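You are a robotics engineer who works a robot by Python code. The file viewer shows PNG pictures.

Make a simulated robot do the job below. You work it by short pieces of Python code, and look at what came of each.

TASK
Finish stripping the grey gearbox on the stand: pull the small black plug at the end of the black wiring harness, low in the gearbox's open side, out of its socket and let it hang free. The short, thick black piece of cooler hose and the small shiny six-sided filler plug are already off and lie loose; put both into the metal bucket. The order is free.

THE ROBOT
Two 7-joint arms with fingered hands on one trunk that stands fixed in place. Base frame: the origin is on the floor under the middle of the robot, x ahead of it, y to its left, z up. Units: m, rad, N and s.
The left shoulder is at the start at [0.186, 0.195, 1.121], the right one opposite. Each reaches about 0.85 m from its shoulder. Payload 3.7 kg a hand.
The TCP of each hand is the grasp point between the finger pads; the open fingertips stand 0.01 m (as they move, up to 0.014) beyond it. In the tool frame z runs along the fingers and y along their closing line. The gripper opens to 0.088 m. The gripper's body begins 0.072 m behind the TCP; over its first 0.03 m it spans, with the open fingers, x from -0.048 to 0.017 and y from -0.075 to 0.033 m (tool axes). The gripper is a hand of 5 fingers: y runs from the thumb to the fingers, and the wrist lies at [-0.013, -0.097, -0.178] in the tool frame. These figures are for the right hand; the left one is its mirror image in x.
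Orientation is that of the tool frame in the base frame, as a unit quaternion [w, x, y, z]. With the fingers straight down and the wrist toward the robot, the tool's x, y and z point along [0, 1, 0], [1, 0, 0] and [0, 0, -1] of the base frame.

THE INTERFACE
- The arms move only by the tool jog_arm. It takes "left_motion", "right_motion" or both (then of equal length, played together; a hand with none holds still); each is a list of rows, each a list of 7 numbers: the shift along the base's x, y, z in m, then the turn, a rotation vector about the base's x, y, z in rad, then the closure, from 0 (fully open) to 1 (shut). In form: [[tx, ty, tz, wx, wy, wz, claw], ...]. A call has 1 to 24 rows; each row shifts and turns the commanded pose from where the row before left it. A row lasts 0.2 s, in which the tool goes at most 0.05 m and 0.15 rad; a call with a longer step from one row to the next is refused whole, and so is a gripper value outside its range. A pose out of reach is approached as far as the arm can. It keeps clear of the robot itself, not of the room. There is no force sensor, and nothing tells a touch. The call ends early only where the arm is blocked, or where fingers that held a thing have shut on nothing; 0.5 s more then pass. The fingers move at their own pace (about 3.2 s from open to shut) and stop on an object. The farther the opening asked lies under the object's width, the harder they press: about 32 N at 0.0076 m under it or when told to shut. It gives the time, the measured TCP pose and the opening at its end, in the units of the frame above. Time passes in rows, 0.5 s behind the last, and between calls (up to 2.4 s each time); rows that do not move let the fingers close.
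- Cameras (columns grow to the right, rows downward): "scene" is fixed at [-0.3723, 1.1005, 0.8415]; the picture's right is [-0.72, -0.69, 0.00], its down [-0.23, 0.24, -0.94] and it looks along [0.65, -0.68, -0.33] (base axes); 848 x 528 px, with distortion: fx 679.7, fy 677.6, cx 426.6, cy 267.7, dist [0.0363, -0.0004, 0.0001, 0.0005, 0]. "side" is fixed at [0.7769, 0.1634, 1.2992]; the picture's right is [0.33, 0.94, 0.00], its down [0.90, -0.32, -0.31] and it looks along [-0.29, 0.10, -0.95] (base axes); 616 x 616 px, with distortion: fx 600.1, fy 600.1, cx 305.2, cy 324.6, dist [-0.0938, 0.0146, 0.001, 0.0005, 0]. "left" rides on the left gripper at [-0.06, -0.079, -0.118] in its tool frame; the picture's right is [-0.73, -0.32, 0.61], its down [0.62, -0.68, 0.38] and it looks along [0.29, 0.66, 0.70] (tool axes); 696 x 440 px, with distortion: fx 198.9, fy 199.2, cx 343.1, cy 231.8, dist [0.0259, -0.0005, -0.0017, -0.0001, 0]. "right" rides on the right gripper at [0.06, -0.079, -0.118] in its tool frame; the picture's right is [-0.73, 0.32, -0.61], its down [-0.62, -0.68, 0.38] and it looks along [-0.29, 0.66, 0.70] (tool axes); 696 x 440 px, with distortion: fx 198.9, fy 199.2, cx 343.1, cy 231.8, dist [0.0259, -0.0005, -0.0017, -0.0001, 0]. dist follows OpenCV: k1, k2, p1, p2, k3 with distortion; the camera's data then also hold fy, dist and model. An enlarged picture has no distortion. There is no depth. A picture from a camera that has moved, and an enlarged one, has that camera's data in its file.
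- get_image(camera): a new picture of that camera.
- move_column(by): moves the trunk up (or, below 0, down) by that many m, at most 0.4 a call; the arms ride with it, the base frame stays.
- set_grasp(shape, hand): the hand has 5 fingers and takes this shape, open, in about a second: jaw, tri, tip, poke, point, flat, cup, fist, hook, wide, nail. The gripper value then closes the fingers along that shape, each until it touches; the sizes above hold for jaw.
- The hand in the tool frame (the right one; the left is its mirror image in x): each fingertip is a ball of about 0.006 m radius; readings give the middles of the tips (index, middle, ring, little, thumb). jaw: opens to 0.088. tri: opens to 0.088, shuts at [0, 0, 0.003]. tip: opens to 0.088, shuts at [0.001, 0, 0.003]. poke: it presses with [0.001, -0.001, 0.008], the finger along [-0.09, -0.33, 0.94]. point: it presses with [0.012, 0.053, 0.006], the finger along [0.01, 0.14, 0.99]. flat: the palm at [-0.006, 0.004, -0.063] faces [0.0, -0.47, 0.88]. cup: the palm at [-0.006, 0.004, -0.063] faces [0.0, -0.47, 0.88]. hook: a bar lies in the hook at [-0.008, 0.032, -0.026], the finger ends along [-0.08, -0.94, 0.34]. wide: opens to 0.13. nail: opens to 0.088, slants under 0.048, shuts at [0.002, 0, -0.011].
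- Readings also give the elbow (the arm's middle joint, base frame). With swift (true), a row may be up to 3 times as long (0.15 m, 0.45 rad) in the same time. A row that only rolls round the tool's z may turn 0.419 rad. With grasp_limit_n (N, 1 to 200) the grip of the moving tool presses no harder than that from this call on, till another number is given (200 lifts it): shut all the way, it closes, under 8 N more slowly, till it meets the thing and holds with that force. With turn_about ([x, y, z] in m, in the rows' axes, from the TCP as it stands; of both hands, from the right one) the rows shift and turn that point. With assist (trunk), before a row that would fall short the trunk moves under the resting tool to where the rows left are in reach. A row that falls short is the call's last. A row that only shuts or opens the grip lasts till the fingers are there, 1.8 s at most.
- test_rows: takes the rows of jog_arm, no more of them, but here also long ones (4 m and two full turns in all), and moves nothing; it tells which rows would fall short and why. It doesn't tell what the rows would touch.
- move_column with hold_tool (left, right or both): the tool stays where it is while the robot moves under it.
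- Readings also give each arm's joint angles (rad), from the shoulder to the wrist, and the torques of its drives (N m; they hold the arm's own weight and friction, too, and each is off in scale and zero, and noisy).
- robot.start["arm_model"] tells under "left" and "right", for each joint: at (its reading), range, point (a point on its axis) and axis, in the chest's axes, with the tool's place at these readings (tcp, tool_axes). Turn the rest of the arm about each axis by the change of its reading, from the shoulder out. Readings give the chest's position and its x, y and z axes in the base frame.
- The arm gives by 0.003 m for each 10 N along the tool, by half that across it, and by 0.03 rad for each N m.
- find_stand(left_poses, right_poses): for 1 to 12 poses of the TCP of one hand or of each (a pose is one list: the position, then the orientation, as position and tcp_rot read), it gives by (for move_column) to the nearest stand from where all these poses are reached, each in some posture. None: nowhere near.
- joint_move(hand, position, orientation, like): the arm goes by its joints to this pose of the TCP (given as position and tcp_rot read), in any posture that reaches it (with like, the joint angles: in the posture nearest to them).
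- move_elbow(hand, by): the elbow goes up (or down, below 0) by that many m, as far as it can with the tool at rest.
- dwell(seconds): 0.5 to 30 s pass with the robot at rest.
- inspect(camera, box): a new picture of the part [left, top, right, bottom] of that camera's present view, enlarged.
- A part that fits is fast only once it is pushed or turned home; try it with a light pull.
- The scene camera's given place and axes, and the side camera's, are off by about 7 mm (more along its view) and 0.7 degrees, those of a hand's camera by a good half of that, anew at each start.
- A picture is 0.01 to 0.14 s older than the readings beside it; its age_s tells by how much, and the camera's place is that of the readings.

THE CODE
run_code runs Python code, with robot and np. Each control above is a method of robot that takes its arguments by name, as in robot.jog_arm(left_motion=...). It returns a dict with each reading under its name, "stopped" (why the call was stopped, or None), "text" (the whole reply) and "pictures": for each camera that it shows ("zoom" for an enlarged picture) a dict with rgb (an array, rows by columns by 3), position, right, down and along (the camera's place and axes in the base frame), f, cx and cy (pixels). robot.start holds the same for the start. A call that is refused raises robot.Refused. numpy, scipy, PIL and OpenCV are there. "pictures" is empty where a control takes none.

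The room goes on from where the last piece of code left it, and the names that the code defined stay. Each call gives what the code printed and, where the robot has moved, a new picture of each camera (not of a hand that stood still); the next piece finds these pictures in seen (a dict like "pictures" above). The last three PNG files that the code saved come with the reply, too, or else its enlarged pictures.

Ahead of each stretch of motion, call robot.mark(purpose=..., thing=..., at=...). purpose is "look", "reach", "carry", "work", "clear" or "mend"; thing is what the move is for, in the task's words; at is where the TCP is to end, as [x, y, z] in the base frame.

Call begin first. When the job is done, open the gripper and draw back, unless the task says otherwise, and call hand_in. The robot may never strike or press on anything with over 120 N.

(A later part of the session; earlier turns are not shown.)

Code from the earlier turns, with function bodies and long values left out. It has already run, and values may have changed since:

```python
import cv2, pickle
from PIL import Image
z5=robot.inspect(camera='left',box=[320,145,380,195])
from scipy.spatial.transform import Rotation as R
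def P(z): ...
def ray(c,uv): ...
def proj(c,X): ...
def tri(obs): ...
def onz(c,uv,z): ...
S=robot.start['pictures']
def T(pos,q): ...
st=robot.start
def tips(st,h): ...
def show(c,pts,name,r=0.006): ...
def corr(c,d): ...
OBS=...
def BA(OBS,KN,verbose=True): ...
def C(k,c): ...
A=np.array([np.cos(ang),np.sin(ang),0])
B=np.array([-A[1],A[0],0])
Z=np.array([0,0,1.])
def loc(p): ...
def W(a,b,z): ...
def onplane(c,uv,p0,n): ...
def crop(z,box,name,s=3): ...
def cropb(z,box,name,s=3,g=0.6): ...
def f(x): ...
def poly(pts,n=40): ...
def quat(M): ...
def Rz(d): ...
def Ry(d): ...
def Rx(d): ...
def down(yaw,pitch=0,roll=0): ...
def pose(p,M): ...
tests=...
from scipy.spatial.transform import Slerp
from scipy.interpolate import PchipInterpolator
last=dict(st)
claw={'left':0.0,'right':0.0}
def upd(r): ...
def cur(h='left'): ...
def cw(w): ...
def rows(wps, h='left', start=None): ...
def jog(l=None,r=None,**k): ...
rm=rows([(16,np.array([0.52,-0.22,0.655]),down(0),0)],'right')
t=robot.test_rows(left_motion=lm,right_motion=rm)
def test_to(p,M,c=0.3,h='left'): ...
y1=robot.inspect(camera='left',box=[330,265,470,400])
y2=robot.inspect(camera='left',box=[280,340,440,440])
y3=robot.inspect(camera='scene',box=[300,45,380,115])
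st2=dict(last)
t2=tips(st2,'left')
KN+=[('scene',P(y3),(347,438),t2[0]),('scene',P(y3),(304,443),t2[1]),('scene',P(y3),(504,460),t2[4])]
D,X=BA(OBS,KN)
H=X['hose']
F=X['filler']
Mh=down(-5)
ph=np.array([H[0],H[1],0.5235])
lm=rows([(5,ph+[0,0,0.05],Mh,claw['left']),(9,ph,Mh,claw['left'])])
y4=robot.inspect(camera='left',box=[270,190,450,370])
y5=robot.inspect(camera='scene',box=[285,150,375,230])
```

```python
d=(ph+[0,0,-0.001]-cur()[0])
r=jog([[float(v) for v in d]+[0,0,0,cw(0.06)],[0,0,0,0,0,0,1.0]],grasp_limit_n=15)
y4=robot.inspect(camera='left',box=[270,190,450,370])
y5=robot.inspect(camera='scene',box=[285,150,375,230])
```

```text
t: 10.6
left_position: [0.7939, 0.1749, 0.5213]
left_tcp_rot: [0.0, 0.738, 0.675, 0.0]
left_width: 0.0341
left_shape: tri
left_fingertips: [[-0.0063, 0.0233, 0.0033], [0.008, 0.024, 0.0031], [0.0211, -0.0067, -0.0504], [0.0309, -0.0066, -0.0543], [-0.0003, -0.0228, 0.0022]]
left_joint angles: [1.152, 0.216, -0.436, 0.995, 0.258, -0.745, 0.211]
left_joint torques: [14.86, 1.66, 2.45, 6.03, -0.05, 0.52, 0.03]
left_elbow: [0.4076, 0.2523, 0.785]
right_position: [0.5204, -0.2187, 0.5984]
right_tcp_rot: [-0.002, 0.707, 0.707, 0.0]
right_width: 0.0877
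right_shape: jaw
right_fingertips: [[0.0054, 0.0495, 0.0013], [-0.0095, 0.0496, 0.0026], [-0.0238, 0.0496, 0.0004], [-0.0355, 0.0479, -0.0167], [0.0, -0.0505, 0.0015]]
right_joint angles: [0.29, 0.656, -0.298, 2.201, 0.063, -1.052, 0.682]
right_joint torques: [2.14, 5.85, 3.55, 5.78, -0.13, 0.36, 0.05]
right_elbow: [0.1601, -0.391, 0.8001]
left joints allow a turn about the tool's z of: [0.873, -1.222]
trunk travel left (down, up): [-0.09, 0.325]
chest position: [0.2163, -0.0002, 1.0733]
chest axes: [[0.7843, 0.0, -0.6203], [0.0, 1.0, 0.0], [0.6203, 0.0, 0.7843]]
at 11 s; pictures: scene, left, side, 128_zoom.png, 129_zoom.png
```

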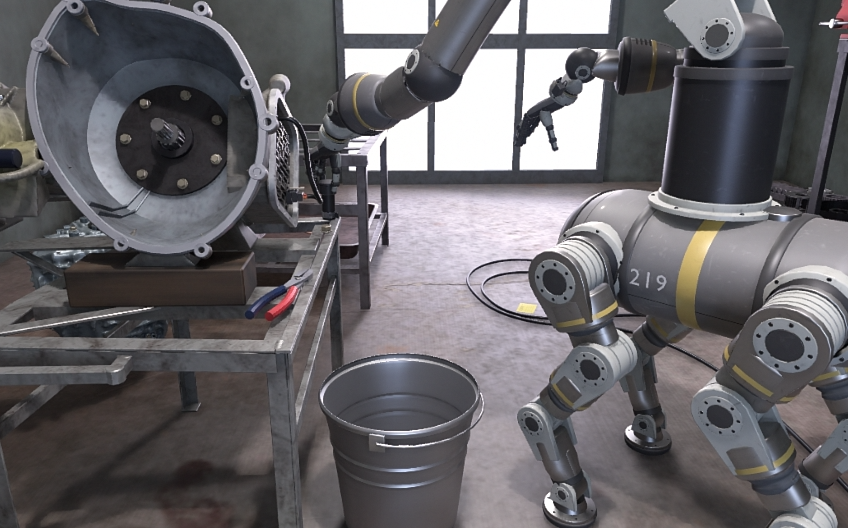

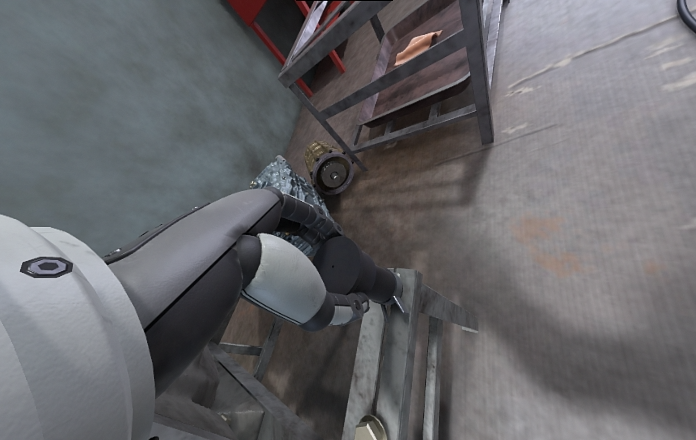

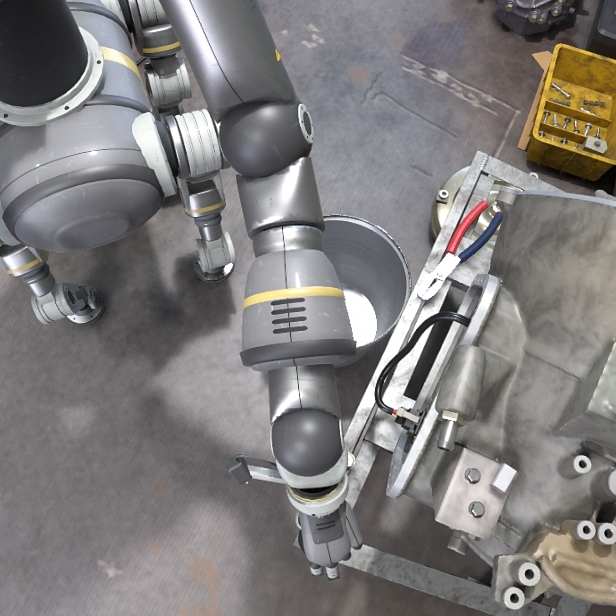

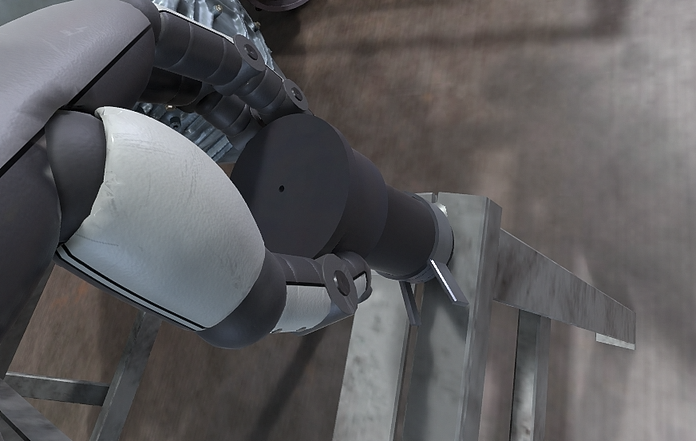

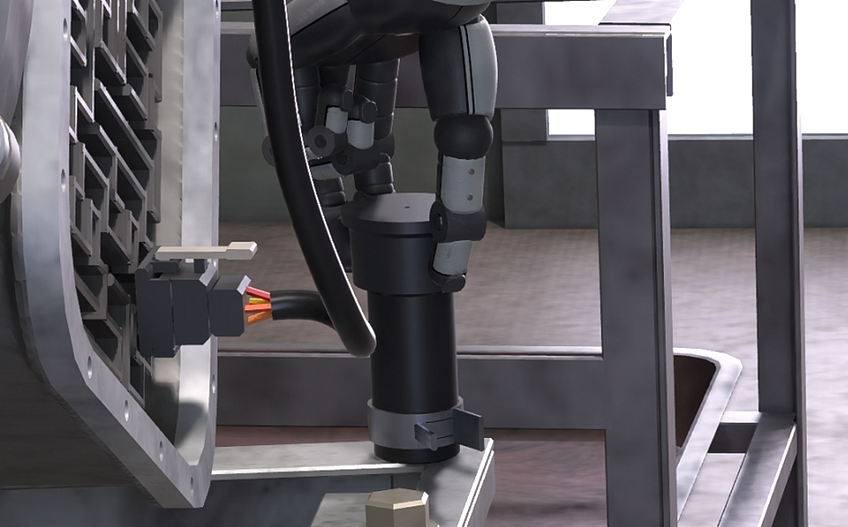

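```python
print(tri([(C('side',S['side']),(200,140)),(C('scene',S['scene']),(565,270))]))
Mb=down(35,-13)
for xy in ([0.375,0.355],[0.365,0.345]):
  for z in (0.265,0.26,0.255,0.25,0.245):
    print(xy,z,test_to(xy+[z],Mb,1.0)[:120])
p0=cur()[0]
pb=np.array([0.37,0.35,0.26])
lm=rows([(3,p0+[-0.003,-0.003,0.035],Mh,1),(8,np.array([0.66,0.15,0.565]),down(5,-2),1),(18,np.array([0.39,0.335,0.42]),down(30,-10),1),(24,pb,Mb,1)])
print(robot.test_rows(left_motion=lm)['text'])
print(np.array([loc(p) for p in p0+np.cumsum(np.array(lm)[:,:3],0)]))
```

```text
(array([0.1684, 0.2032, 0.487 ]), [0.0011, 0.0011])
[0.375, 0.355] 0.265 every row is in reach
[0.375, 0.355] 0.26 every row is in reach
[0.375, 0.355] 0.255 every row is in reach
[0.375, 0.355] 0.25 every row is in reach
[0.375, 0.355] 0.245 every row is in reach
[0.365, 0.345] 0.265 every row is in reach
[0.365, 0.345] 0.26 every row is in reach
[0.365, 0.345] 0.255 every row is in reach
[0.365, 0.345] 0.25 every row is in reach
[0.365, 0.345] 0.245 every row is in reach
rows 24 max step 0.0452 0.053
every row is in reach
left fingertips at the last pose, as now bent (base frame): [[0.391, 0.356, 0.252], [0.383, 0.368, 0.252], [0.361, 0.369, 0.311], [0.357, 0.377, 0.316], [0.351, 0.336, 0.264]]
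[[ -25.5 -178.6  -31.9]
 [ -27.  -178.6  -15.8]
 [ -29.2 -178.6   -5.3]
 [ -39.  -173.5   -2.3]
 [ -60.1 -160.6    0.1]
 [ -87.1 -142.5    1.9]
 [-114.9 -122.2    3.1]
 [-137.9 -102.4    3.4]
 [-154.9  -79.     1.1]
 [-168.3  -47.4   -5.5]
 [-178.6  -10.   -15.7]
 [-186.2   30.9  -29.1]
 [-191.6   72.9  -45. ]
 [-195.2  113.7  -62.8]
 [-197.5  151.1  -81.9]
 [-198.9  182.6 -101.8]
 [-199.8  205.9 -121.9]
 [-200.7  218.8 -141.6]
 [-201.7  225.4 -166.8]
 [-202.6  231.3 -200.2]
 [-203.4  236.3 -236. ]
 [-204.   240.2 -268.6]
 [-204.3  242.6 -292.4]
 [-204.5  243.5 -301.6]]
at 11 s; pictures: scene, side
```

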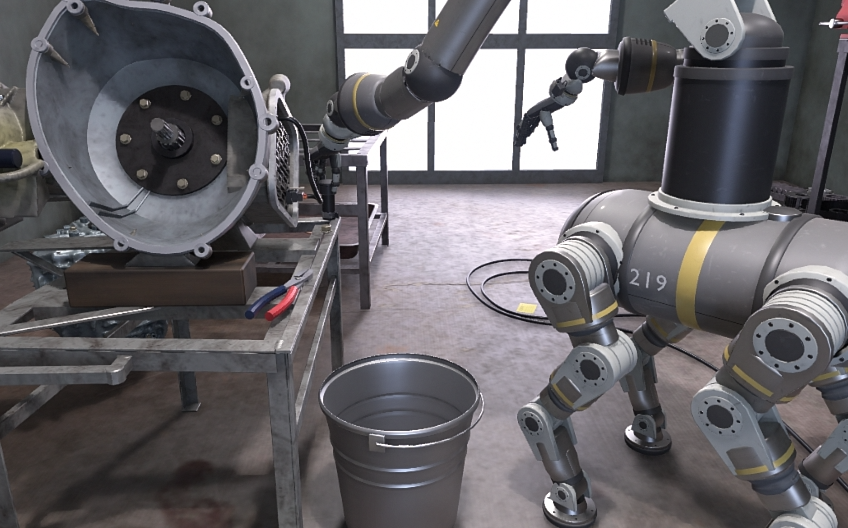

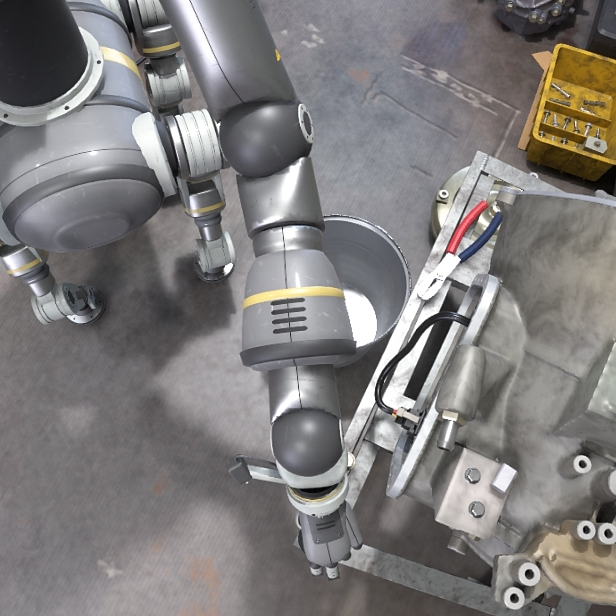

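```python
pb=np.array([0.375,0.355,0.248])
lm=rows([(3,p0+[-0.012,-0.01,0.03],Mh,1),(8,np.array([0.655,0.155,0.57]),down(5,-2),1),(17,np.array([0.41,0.325,0.435]),down(28,-10),1),(24,pb,Mb,1)])
t=robot.test_rows(left_motion=lm);print(t['text'])
if 'every row' in t['text']:
    robot.mark(purpose='carry',thing='piece of cooler hose',at=[float(v) for v in pb])
    r=jog(lm)
```

```text
rows 24 max step 0.0453 0.055
every row is in reach
left fingertips at the last pose, as now bent (base frame): [[0.396, 0.361, 0.24], [0.388, 0.373, 0.24], [0.366, 0.374, 0.298], [0.362, 0.382, 0.304], [0.356, 0.341, 0.252]]
t: 15.9
left_position: [0.3745, 0.3548, 0.2501]
left_tcp_rot: [-0.049, 0.458, 0.882, -0.099]
left_width: 0.0323
left_shape: tri
left_fingertips: [[-0.0063, 0.0233, 0.0033], [0.0077, 0.0221, 0.003], [0.0209, -0.0039, -0.0552], [0.0306, -0.0047, -0.0603], [-0.0014, -0.0236, 0.0024]]
left_joint angles: [0.618, 0.201, 0.12, 0.4, -0.48, -0.007, 1.021]
left_joint torques: [1.52, 4.25, 0.81, 1.81, -0.08, 0.14, -0.02]
left_elbow: [0.2441, 0.2637, 0.7342]
right_position: [0.5204, -0.2188, 0.5988]
right_tcp_rot: [-0.001, 0.707, 0.707, 0.001]
right_width: 0.0877
right_shape: jaw
right_fingertips: [[0.0054, 0.0495, 0.0013], [-0.0095, 0.0496, 0.0026], [-0.0238, 0.0496, 0.0004], [-0.0355, 0.0479, -0.0167], [0.0, -0.0505, 0.0015]]
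right_joint angles: [0.29, 0.656, -0.3, 2.199, 0.063, -1.051, 0.682]
right_joint torques: [2.47, 6.2, 3.54, 5.8, -0.11, 0.34, 0.03]
right_elbow: [0.1601, -0.391, 0.8001]
left joints allow a turn about the tool's z of: [0.175, 0.0]
trunk travel left (down, up): [-0.09, 0.325]
chest position: [0.2144, -0.0012, 1.075]
chest axes: [[0.7857, -0.0001, -0.6186], [0.0, 1.0, -0.0001], [0.6186, 0.0, 0.7857]]
at 16 s; pictures: scene, left, side
```

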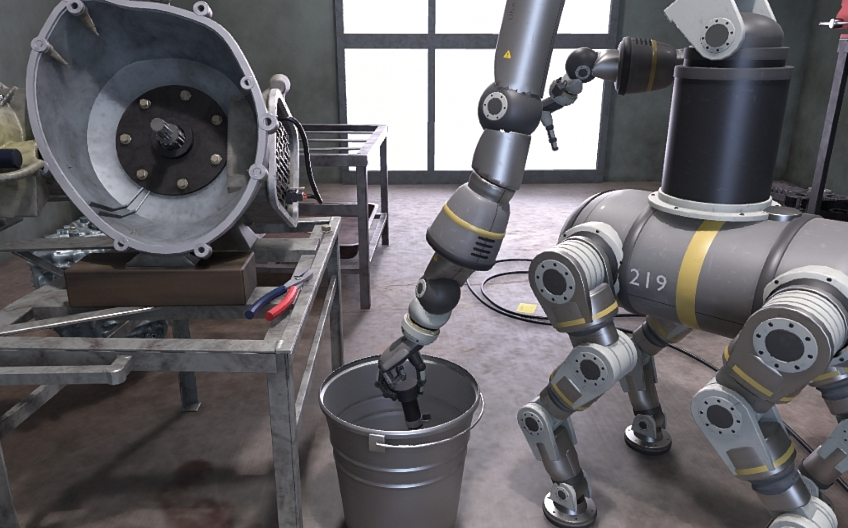

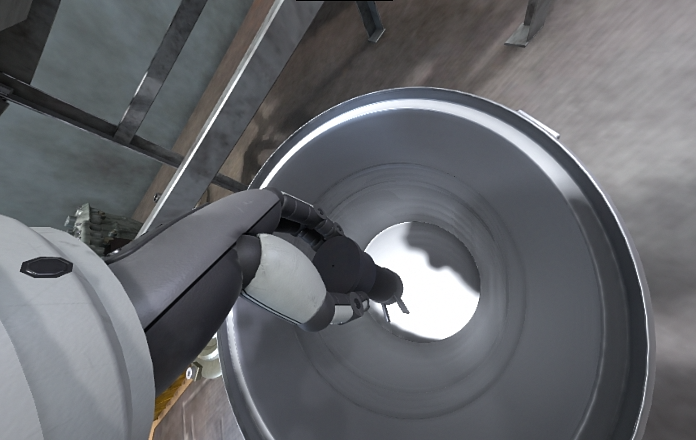

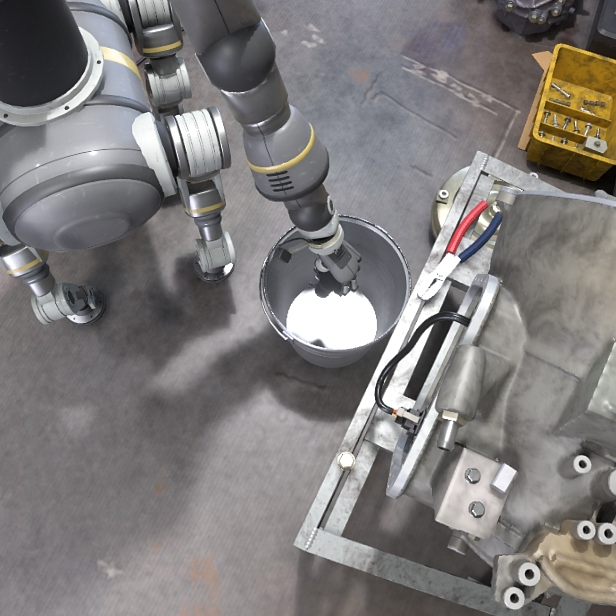

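```python
fs=robot.find_stand(left_poses=[pose([0.38,0.36,0.225],Mb)]);print(fs['text'])
if fs['by'] is None:
    robot.mark(purpose='clear',thing='piece of cooler hose',at=[float(v) for v in pb])
    r=jog([[0,0,0,0,0,0,cw(0.058)]])
    y4=robot.inspect(camera='left',box=[320,190,520,370])
```

```text
by: None
t: 17.4
left_position: [0.3748, 0.355, 0.2502]
left_tcp_rot: [-0.051, 0.458, 0.882, -0.104]
left_width: 0.058
left_shape: tri
left_fingertips: [[-0.0082, 0.034, 0.0027], [0.0083, 0.0356, 0.0031], [0.0215, -0.0056, -0.0484], [0.0314, -0.0071, -0.0538], [0.0002, -0.0362, 0.0038]]
left_joint angles: [0.632, 0.208, 0.096, 0.375, -0.466, -0.002, 1.03]
left_joint torques: [2.12, 4.99, 0.58, 1.69, 0.01, 0.18, 0.03]
left_elbow: [0.2493, 0.267, 0.7361]
right_position: [0.5203, -0.2186, 0.5987]
right_tcp_rot: [-0.002, 0.707, 0.707, 0.0]
right_width: 0.0877
right_shape: jaw
right_fingertips: [[0.0054, 0.0495, 0.0013], [-0.0095, 0.0496, 0.0026], [-0.0238, 0.0496, 0.0004], [-0.0355, 0.0479, -0.0167], [0.0, -0.0505, 0.0015]]
right_joint angles: [0.29, 0.656, -0.3, 2.199, 0.065, -1.052, 0.682]
right_joint torques: [2.47, 5.47, 3.54, 6.08, -0.17, 0.37, 0.03]
right_elbow: [0.1601, -0.391, 0.8001]
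left joints allow a turn about the tool's z of: [0.175, 0.0]
trunk travel left (down, up): [-0.091, 0.325]
chest position: [0.2147, -0.0012, 1.0749]
chest axes: [[0.7855, 0.0, -0.6189], [0.0, 1.0, 0.0], [0.6189, 0.0, 0.7855]]
at 18 s; pictures: scene, left, side, 148_zoom.png
```

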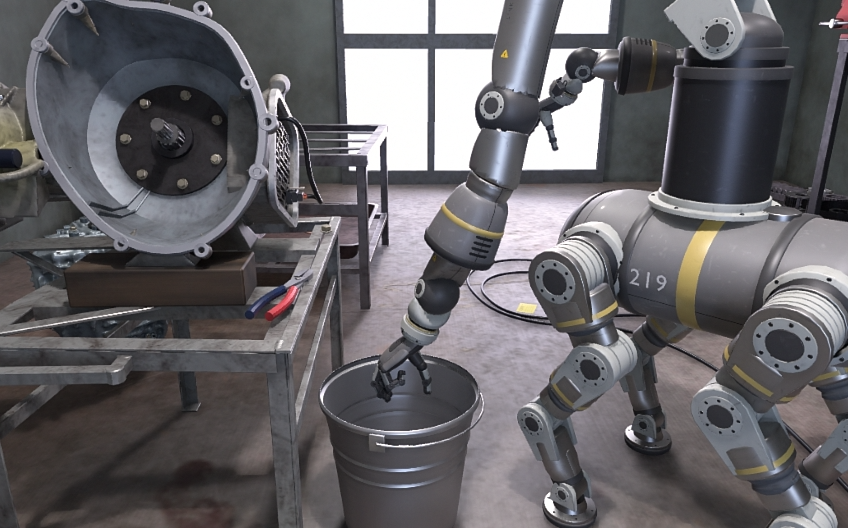

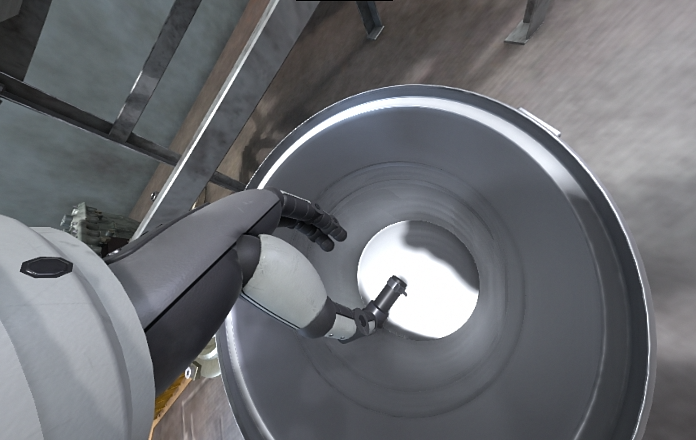

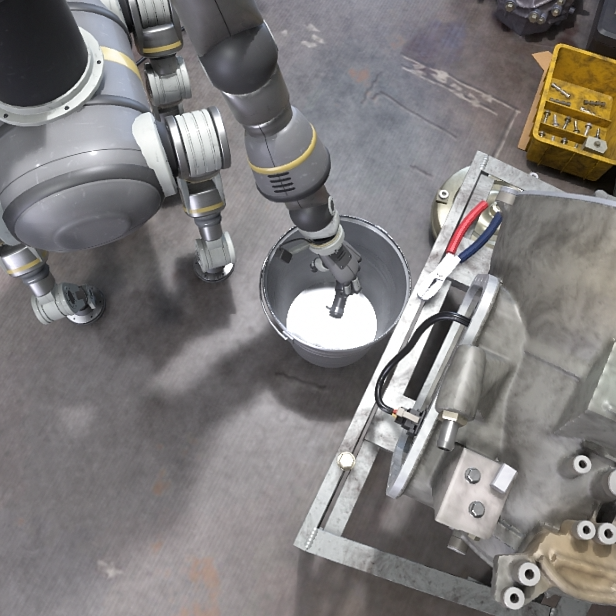

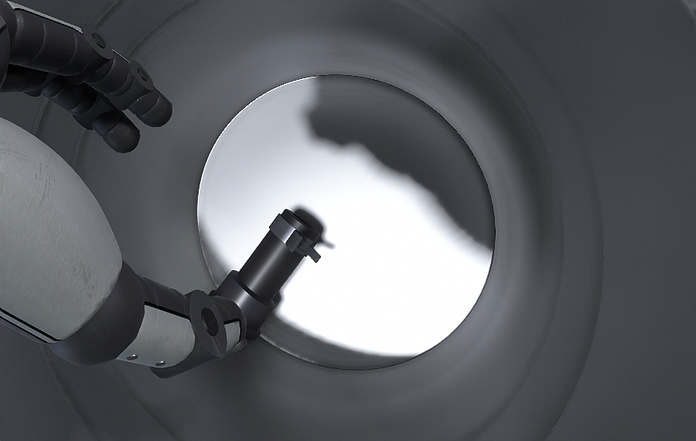

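```python
w1=robot.inspect(camera='scene',box=[345,270,485,410])
w2=robot.inspect(camera='side',box=[270,200,380,310])
def grid(c,name,xs=(0.0,0.035)):
    p,M=cur();im=np.ascontiguousarray((255*(c['rgb']/255.)**0.7).astype(np.uint8))
    for x,col in zip(xs,[(255,0,0),(0,255,0)]):
        for y in (0.03,0.04,0.05,0.06):
            for z in (0,-0.02,-0.04,-0.06,-0.08):
                uv=proj(c,p+M@[x,y,z])[0];cv2.circle(im,(int(uv[0]),int(uv[1])),2,col,-1)
    Image.fromarray(im).save(name)
grid(C('scene',P(w1)),'a.png');grid(C('side',P(w2)),'b.png')
cy2=C('left',P(y2))
for uv in [(180,5),(260,80),(335,148),(385,195),(402,240),(404,290),(395,400)]: print(uv,loc(onplane(cy2,uv,W(22,0,0),A)))
for o in [[(C('left',P(z5)),(421,173)),(cy2,(374,216))],[(C('left',P(z5)),(369,48)),(cy2,(323,168))],[(C('left',P(z5)),(407,358)),(cy2,(374,397))]]:
    p,e=tri(o);print('hole',loc(p),e)
```

```text
(180, 5) [  22.  -103.7   64. ]
(260, 80) [ 22.  -84.6  23.3]
(335, 148) [ 22.  -63.6 -22.4]
(385, 195) [ 22.  -46.6 -58.5]
(402, 240) [ 22.  -31.3 -75.1]
(404, 290) [ 22.  -15.6 -81.9]
(395, 400) [ 22.   16.5 -87.2]
hole [ 21.  -41.9 -51.1] [0.0003, 0.0003]
hole [ 21.2 -59.1 -16. ] [0.0002, 0.0002]
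hole [ 20.8  10.8 -69.2] [0.0004, 0.0004]
at 18 s; pictures: a.png, b.png
```

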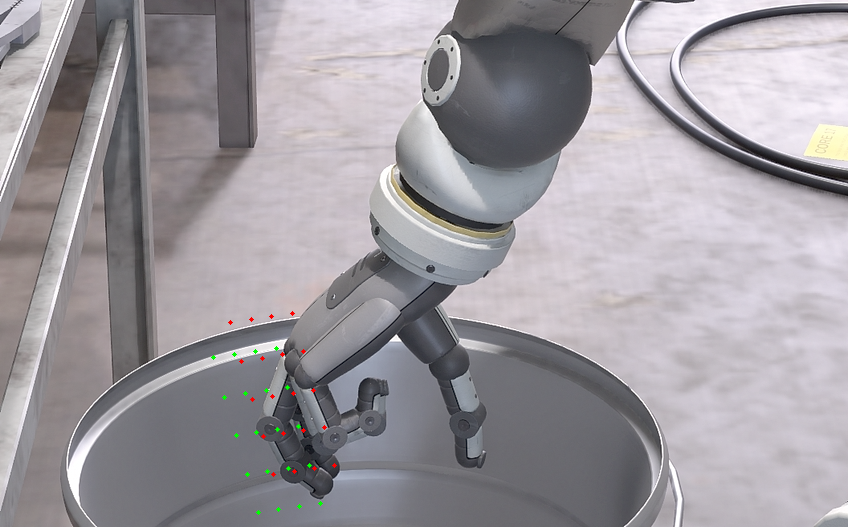

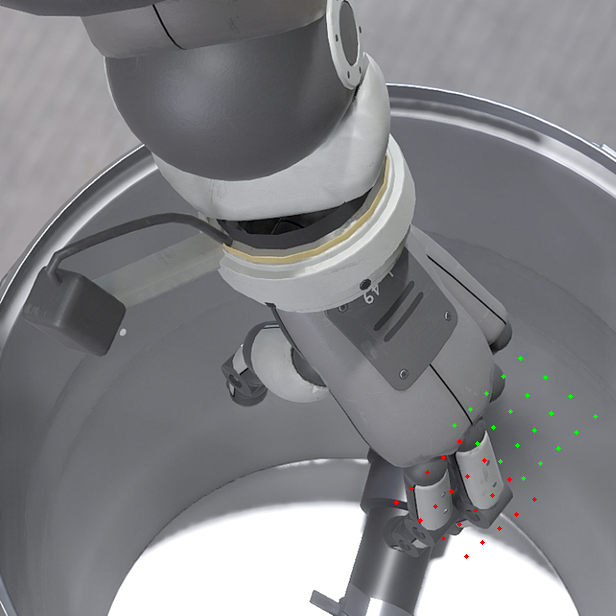

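```python
fl=loc(F);print(fl)
Mf=down(45.5,2)
pf=np.array([F[0],F[1],0.467])-0.0004*B
p0=cur()[0]
lm=rows([(6,np.array([0.41,0.325,0.41]),down(37,-10),cw(0.05)),(14,W(-110,-85,-50),down(44,0),cw(0.036)),(19,W(fl[0],fl[1]-24,-70),Mf,cw(0.036)),(23,pf,Mf,cw(0.036)),(24,pf,Mf,cw(0.036))])
print(np.array([loc(p) for p in p0+np.cumsum(np.array(lm)[:,:3],0)]))
t=robot.test_rows(left_motion=lm);print(t['text'])
if 'every row' in t['text']:
    robot.mark(purpose='reach',thing='filler plug',at=[float(v) for v in pf])
    r=jog(lm)
    w3=robot.inspect(camera='left',box=[300,210,420,345])
    w4=robot.inspect(camera='scene',box=[295,195,355,240])
    show(C('left',P(w3)),np.array([F]+list(tips(last,'left'))),'a.png',0.001)
    show(C('scene',P(w4)),tips(last,'left'),'c.png')
    print(loc(cur()[0]))
```

```text
[-29.8 -70.4 -95.3]
rows 24 max step 0.05 0.033
[[-197.4  242.  -301.9]
 [-197.1  237.2 -277.7]
 [-196.6  229.8 -244.6]
 [-195.9  220.4 -208.5]
 [-194.8  209.5 -175.5]
 [-193.5  197.7 -151.6]
 [-190.1  177.6 -133.8]
 [-183.4  144.5 -116. ]
 [-174.1  102.7  -98.9]
 [-162.8   56.6  -83.3]
 [-150.1   10.4  -69.8]
 [-136.7  -31.4  -59.3]
 [-123.1  -64.7  -52.5]
 [-110.   -85.   -50. ]
 [ -94.2  -94.6  -51.3]
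 [ -74.6  -99.2  -54.7]
 [ -54.9 -100.   -59.4]
 [ -38.7  -98.1  -64.8]
 [ -29.8  -94.4  -70. ]
 [ -27.5  -88.4  -76.6]
 [ -27.8  -80.5  -84.7]
 [ -29.1  -73.7  -91.6]
 [ -29.8  -70.8  -94.6]
 [ -29.8  -70.8  -94.6]]
every row is in reach
left fingertips at the last pose, as now bent (base frame): [[0.745, 0.267, 0.463], [0.734, 0.277, 0.463], [0.694, 0.257, 0.512], [0.687, 0.262, 0.517], [0.69, 0.222, 0.461]]
t: 22.7
left_position: [0.7153, 0.2474, 0.4651]
left_tcp_rot: [0.006, 0.378, 0.926, 0.016]
left_width: 0.0358
left_shape: tri
left_fingertips: [[-0.0073, 0.0241, 0.0024], [0.0071, 0.0243, 0.0035], [0.0204, -0.0064, -0.0469], [0.0313, -0.0069, -0.0522], [-0.0007, -0.0241, 0.0028]]
left_joint angles: [1.002, 0.251, -0.534, 1.051, -0.314, -1.045, 1.424]
left_joint torques: [11.22, 2.47, 2.3, 5.06, -0.48, 0.17, 0.08]
left_elbow: [0.3616, 0.2636, 0.7614]
right_position: [0.5203, -0.2187, 0.5988]
right_tcp_rot: [-0.002, 0.707, 0.707, 0.0]
right_width: 0.0877
right_shape: jaw
right_fingertips: [[0.0054, 0.0495, 0.0013], [-0.0095, 0.0496, 0.0026], [-0.0238, 0.0496, 0.0004], [-0.0355, 0.0479, -0.0167], [0.0, -0.0505, 0.0015]]
right_joint angles: [0.29, 0.656, -0.3, 2.197, 0.065, -1.051, 0.682]
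right_joint torques: [2.4, 5.9, 3.79, 5.87, -0.18, 0.39, 0.06]
right_elbow: [0.1601, -0.391, 0.8001]
left joints allow a turn about the tool's z of: [1.222, -0.873]
trunk travel left (down, up): [-0.091, 0.325]
chest position: [0.2145, -0.0012, 1.0751]
chest axes: [[0.7859, 0.0, -0.6183], [0.0, 1.0, 0.0], [0.6183, 0.0, 0.7859]]
[-30.2 -71.7 -96.5]
at 23 s; pictures: scene, left, side, a.png, c.png
```

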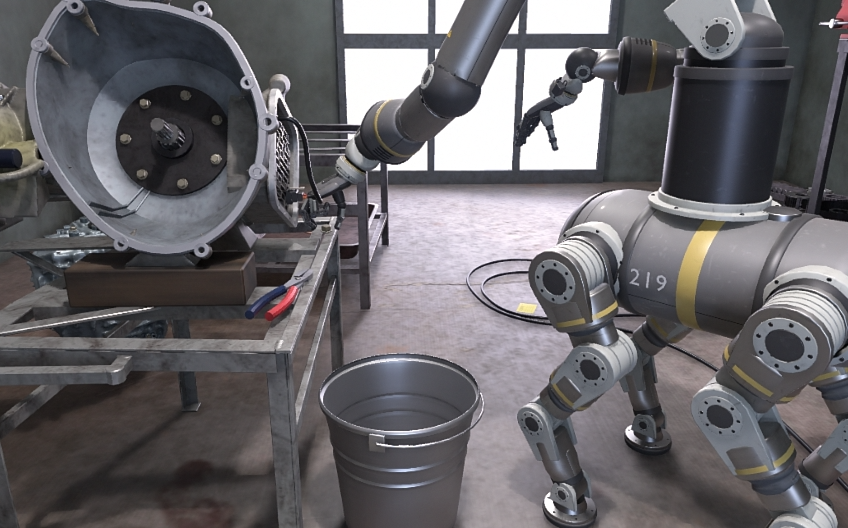

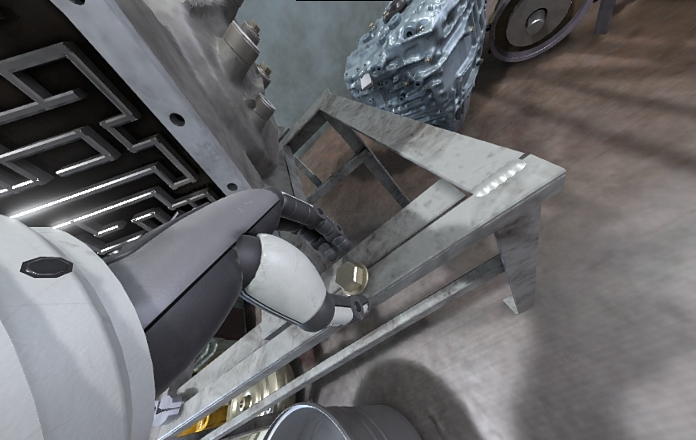

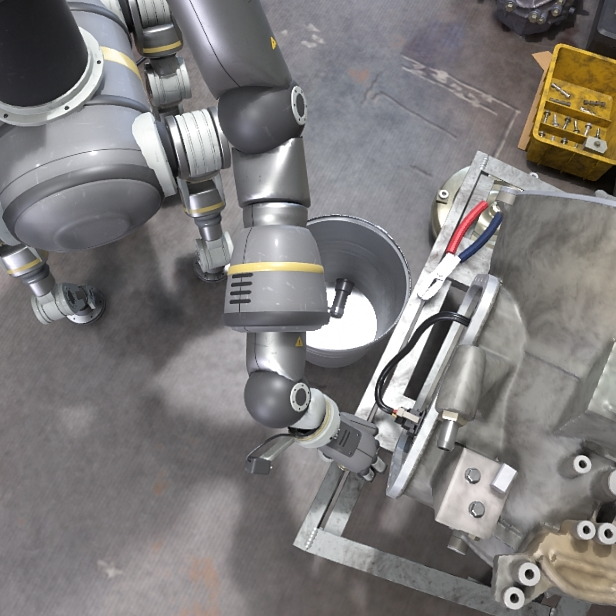

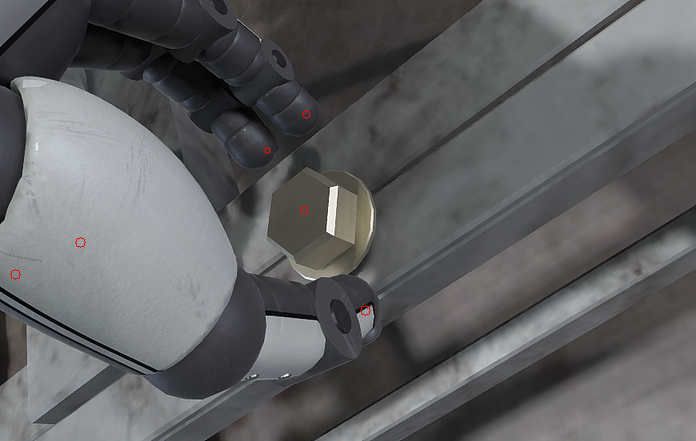

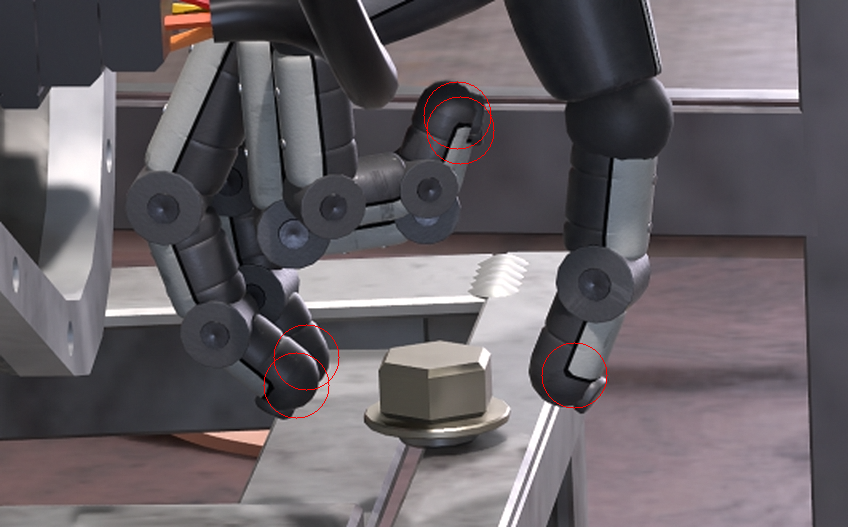

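```python
d=0.0009*B-0.0005*Z
rv=np.radians(2.5)*B
r=jog([[float(v) for v in list(d)+list(rv)]+[cw(0.03)],[0,0,0,0,0,0,1.0]],grasp_limit_n=10)
w3=robot.inspect(camera='left',box=[300,210,420,345])
w4=robot.inspect(camera='scene',box=[295,195,355,240])
print(loc(cur()[0]),loc(tips(last,'left')))
```

```text
t: 24.6
left_position: [0.7154, 0.2482, 0.4652]
left_tcp_rot: [-0.002, 0.379, 0.926, -0.001]
left_width: 0.0134
left_shape: tri
left_fingertips: [[-0.0082, 0.0109, 0.0029], [0.0083, 0.0137, 0.0033], [0.0215, -0.0065, -0.05], [0.03, -0.0073, -0.0547], [-0.0015, -0.0122, 0.0028]]
left_joint angles: [1.007, 0.253, -0.524, 1.047, -0.269, -1.051, 1.389]
left_joint torques: [12.27, 1.8, 2.36, 5.26, -0.44, 0.14, 0.04]
left_elbow: [0.3647, 0.2645, 0.7662]
right_position: [0.5203, -0.2187, 0.5987]
right_tcp_rot: [-0.002, 0.707, 0.707, 0.0]
right_width: 0.0877
right_shape: jaw
right_fingertips: [[0.0054, 0.0495, 0.0013], [-0.0095, 0.0496, 0.0026], [-0.0238, 0.0496, 0.0004], [-0.0355, 0.0479, -0.0167], [0.0, -0.0505, 0.0015]]
right_joint angles: [0.288, 0.656, -0.3, 2.199, 0.065, -1.051, 0.682]
right_joint torques: [2.38, 5.8, 3.74, 6.0, -0.14, 0.37, 0.05]
right_elbow: [0.1601, -0.391, 0.8001]
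left joints allow a turn about the tool's z of: [1.047, -0.873]
trunk travel left (down, up): [-0.091, 0.325]
chest position: [0.2146, -0.0012, 1.0751]
chest axes: [[0.7858, 0.0, -0.6184], [0.0, 1.0, 0.0], [0.6184, 0.0, 0.7858]]
[-29.5 -71.2 -96.4] [[-18.5 -79.2 -99.3]
 [-16.  -62.7 -99.7]
 [-36.2 -50.  -46.3]
 [-37.2 -41.5 -41.5]
 [-41.7 -72.9 -99.1]]
at 25 s; pictures: scene, left, side, 158_zoom.png, 159_zoom.png
```

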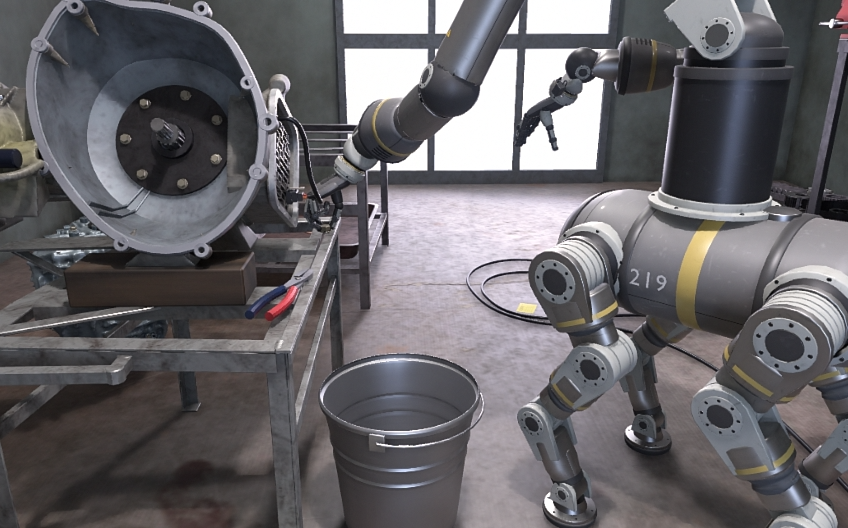

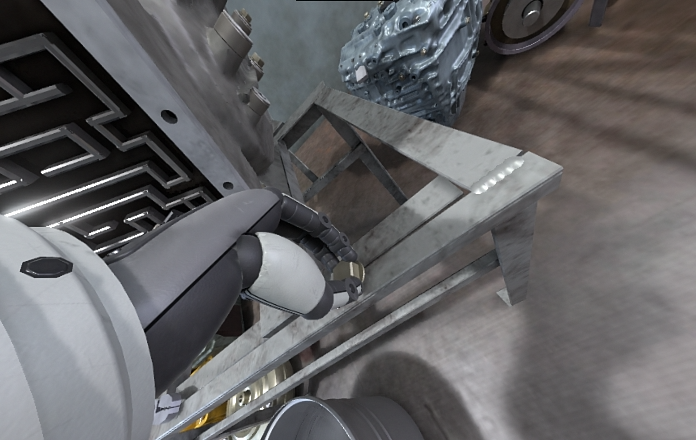

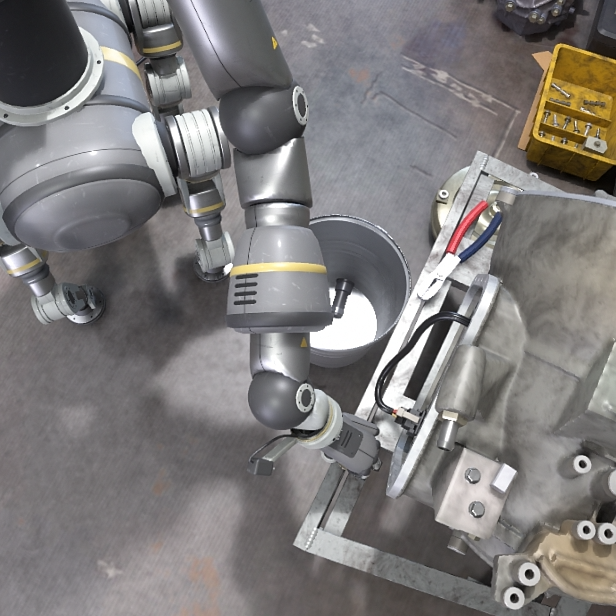

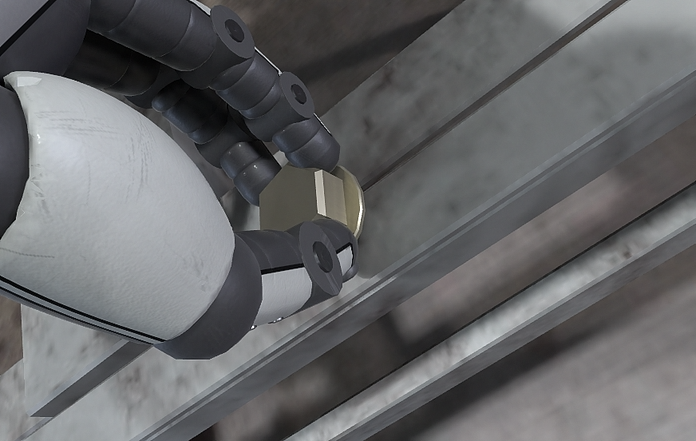

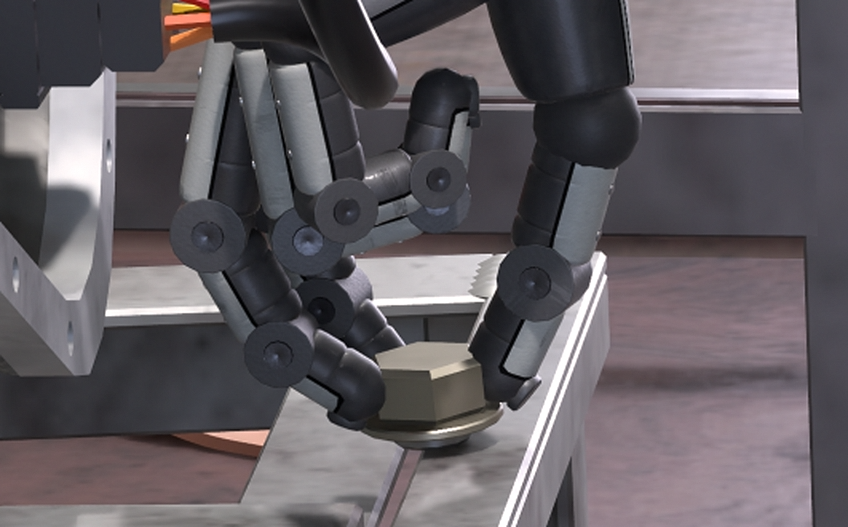

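```python
pb2=np.array([0.38,0.345,0.247])
robot.mark(purpose='carry',thing='filler plug',at=[float(v) for v in pb2])
p0,Mc=cur()
r=jog(rows([(3,p0+0.018*Z-0.003*B,Mc,1.0)]))
w3=robot.inspect(camera='left',box=[300,210,420,345])
w4=robot.inspect(camera='scene',box=[295,185,355,230])
```

```text
rows 3 max step 0.0088 0.0
t: 25.7
left_position: [0.7153, 0.2456, 0.4818]
left_tcp_rot: [-0.002, 0.377, 0.926, -0.001]
left_width: 0.0101
left_shape: tri
left_fingertips: [[-0.0069, 0.0101, 0.0047], [0.0082, 0.0131, 0.0039], [0.021, -0.0052, -0.0537], [0.0308, -0.0058, -0.0582], [-0.0015, -0.0122, 0.0029]]
left_joint angles: [0.995, 0.265, -0.513, 1.127, -0.255, -1.108, 1.361]
left_joint torques: [11.98, 2.2, 2.53, 5.75, -0.41, 0.02, -0.01]
left_elbow: [0.3598, 0.2668, 0.7638]
right_position: [0.5204, -0.2187, 0.5987]
right_tcp_rot: [-0.002, 0.707, 0.707, 0.0]
right_width: 0.0877
right_shape: jaw
right_fingertips: [[0.0054, 0.0495, 0.0013], [-0.0095, 0.0496, 0.0026], [-0.0238, 0.0496, 0.0004], [-0.0355, 0.0479, -0.0167], [0.0, -0.0505, 0.0015]]
right_joint angles: [0.29, 0.656, -0.3, 2.197, 0.065, -1.051, 0.682]
right_joint torques: [2.29, 5.63, 3.83, 6.04, -0.16, 0.36, 0.03]
right_elbow: [0.1601, -0.391, 0.8001]
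left joints allow a turn about the tool's z of: [1.222, -1.047]
trunk travel left (down, up): [-0.091, 0.325]
chest position: [0.2146, -0.0012, 1.0751]
chest axes: [[0.7858, 0.0, -0.6184], [0.0, 1.0, 0.0], [0.6184, 0.0, 0.7858]]
at 26 s; pictures: scene, left, side, 162_zoom.png, 163_zoom.png
```

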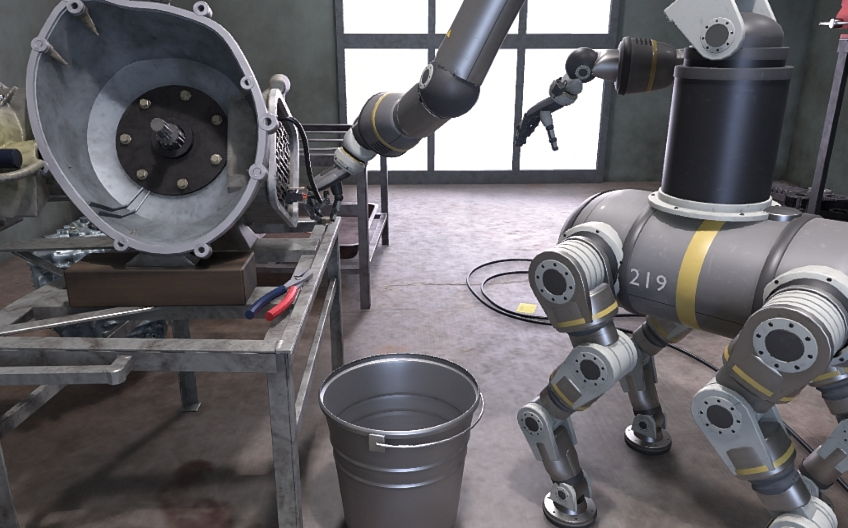

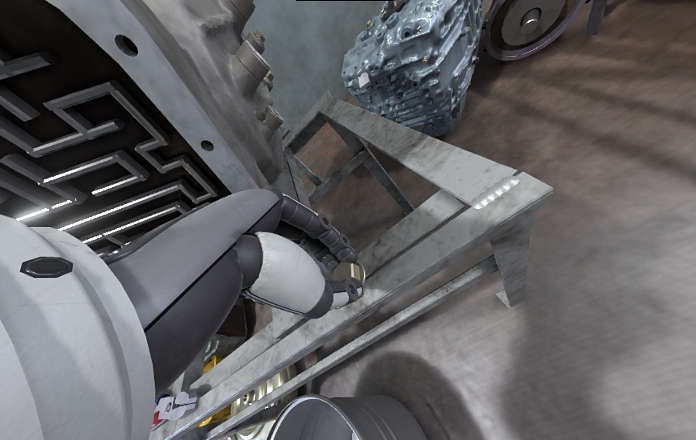

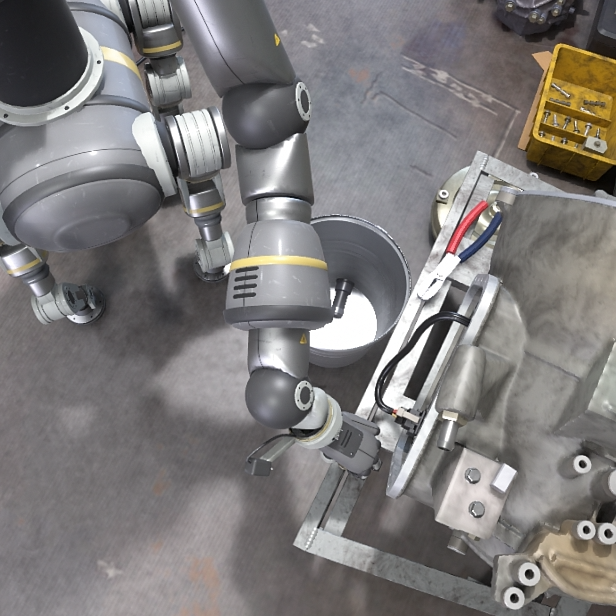

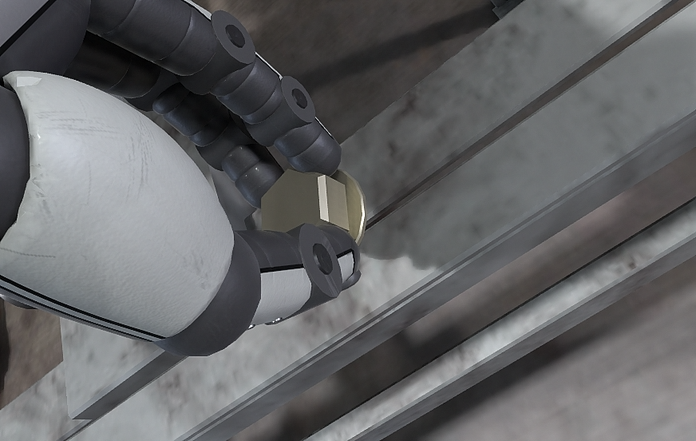

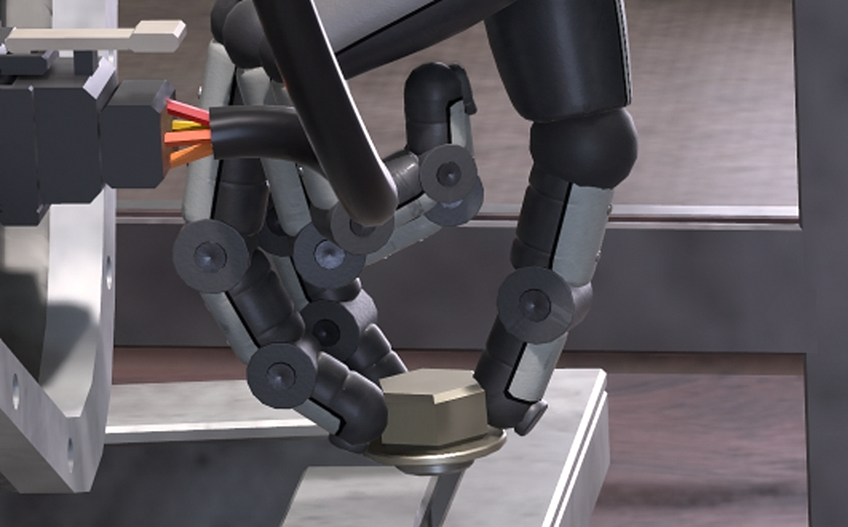

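```python
p0,Mc=cur()
pb2=np.array([0.388,0.34,0.248]);Mb2=down(42,-13)
lm=rows([(5,W(-125,-68,-75),down(45,-2),1.0),(14,np.array([0.405,0.32,0.38]),down(43,-10),1.0),(20,pb2,Mb2,1.0)])
print(np.array([loc(p) for p in p0+np.cumsum(np.array(lm)[:,:3],0)]))
t=robot.test_rows(left_motion=lm);print(t['text'])
if 'every row' in t['text']:
    robot.mark(purpose='carry',thing='filler plug',at=[float(v) for v in pb2])
    r=jog(lm)
    w3=robot.inspect(camera='left',box=[300,190,500,360])
```

```text
rows 20 max step 0.0426 0.019
[[ -39.1  -74.5  -79.3]
 [ -58.2  -77.3  -78.1]
 [ -82.9  -78.8  -76.7]
 [-107.1  -76.5  -75.5]
 [-125.   -68.   -75. ]
 [-137.7  -49.7  -77.1]
 [-150.   -21.8  -83. ]
 [-161.7   12.8  -92.2]
 [-172.4   51.2 -103.9]
 [-181.9   90.4 -117.7]
 [-189.7  127.6 -133. ]
 [-195.7  159.8 -149.1]
 [-199.4  184.1 -165.5]
 [-200.5  197.6 -181.6]
 [-200.2  204.5 -202.2]
 [-199.8  210.7 -229.7]
 [-199.4  216.  -259.3]
 [-199.   220.2 -286.3]
 [-198.7  222.8 -306. ]
 [-198.6  223.8 -313.6]]
every row is in reach
left fingertips at the last pose, as now bent (base frame): [[0.4, 0.341, 0.243], [0.392, 0.354, 0.242], [0.38, 0.361, 0.303], [0.374, 0.368, 0.308], [0.38, 0.33, 0.249]]
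t: 30.2
left_position: [0.3889, 0.3389, 0.2478]
left_tcp_rot: [-0.046, 0.403, 0.908, -0.104]
left_width: 0.0127
left_shape: tri
left_fingertips: [[-0.007, 0.0107, 0.0025], [0.008, 0.013, 0.0028], [0.0219, -0.0045, -0.055], [0.0309, -0.0043, -0.0607], [-0.0005, -0.0126, 0.0019]]
left_joint angles: [0.654, 0.25, -0.325, 0.403, -0.897, -0.176, 1.972]
left_joint torques: [2.41, 4.66, 0.77, 1.4, 0.04, -0.23, 0.0]
left_elbow: [0.2578, 0.27, 0.7365]
right_position: [0.5202, -0.2187, 0.5988]
right_tcp_rot: [-0.002, 0.707, 0.707, 0.0]
right_width: 0.0877
right_shape: jaw
right_fingertips: [[0.0054, 0.0495, 0.0013], [-0.0095, 0.0496, 0.0026], [-0.0238, 0.0496, 0.0004], [-0.0355, 0.0479, -0.0167], [0.0, -0.0505, 0.0015]]
right_joint angles: [0.29, 0.656, -0.3, 2.199, 0.065, -1.052, 0.682]
right_joint torques: [2.03, 5.2, 3.84, 6.07, -0.13, 0.38, 0.05]
right_elbow: [0.1601, -0.391, 0.8001]
left joints allow a turn about the tool's z of: [0.0, 0.0]
trunk travel left (down, up): [-0.091, 0.325]
chest position: [0.2145, -0.0012, 1.075]
chest axes: [[0.7856, 0.0, -0.6187], [0.0, 1.0, 0.0], [0.6187, 0.0, 0.7856]]
at 30 s; pictures: scene, left, side, 167_zoom.png
```

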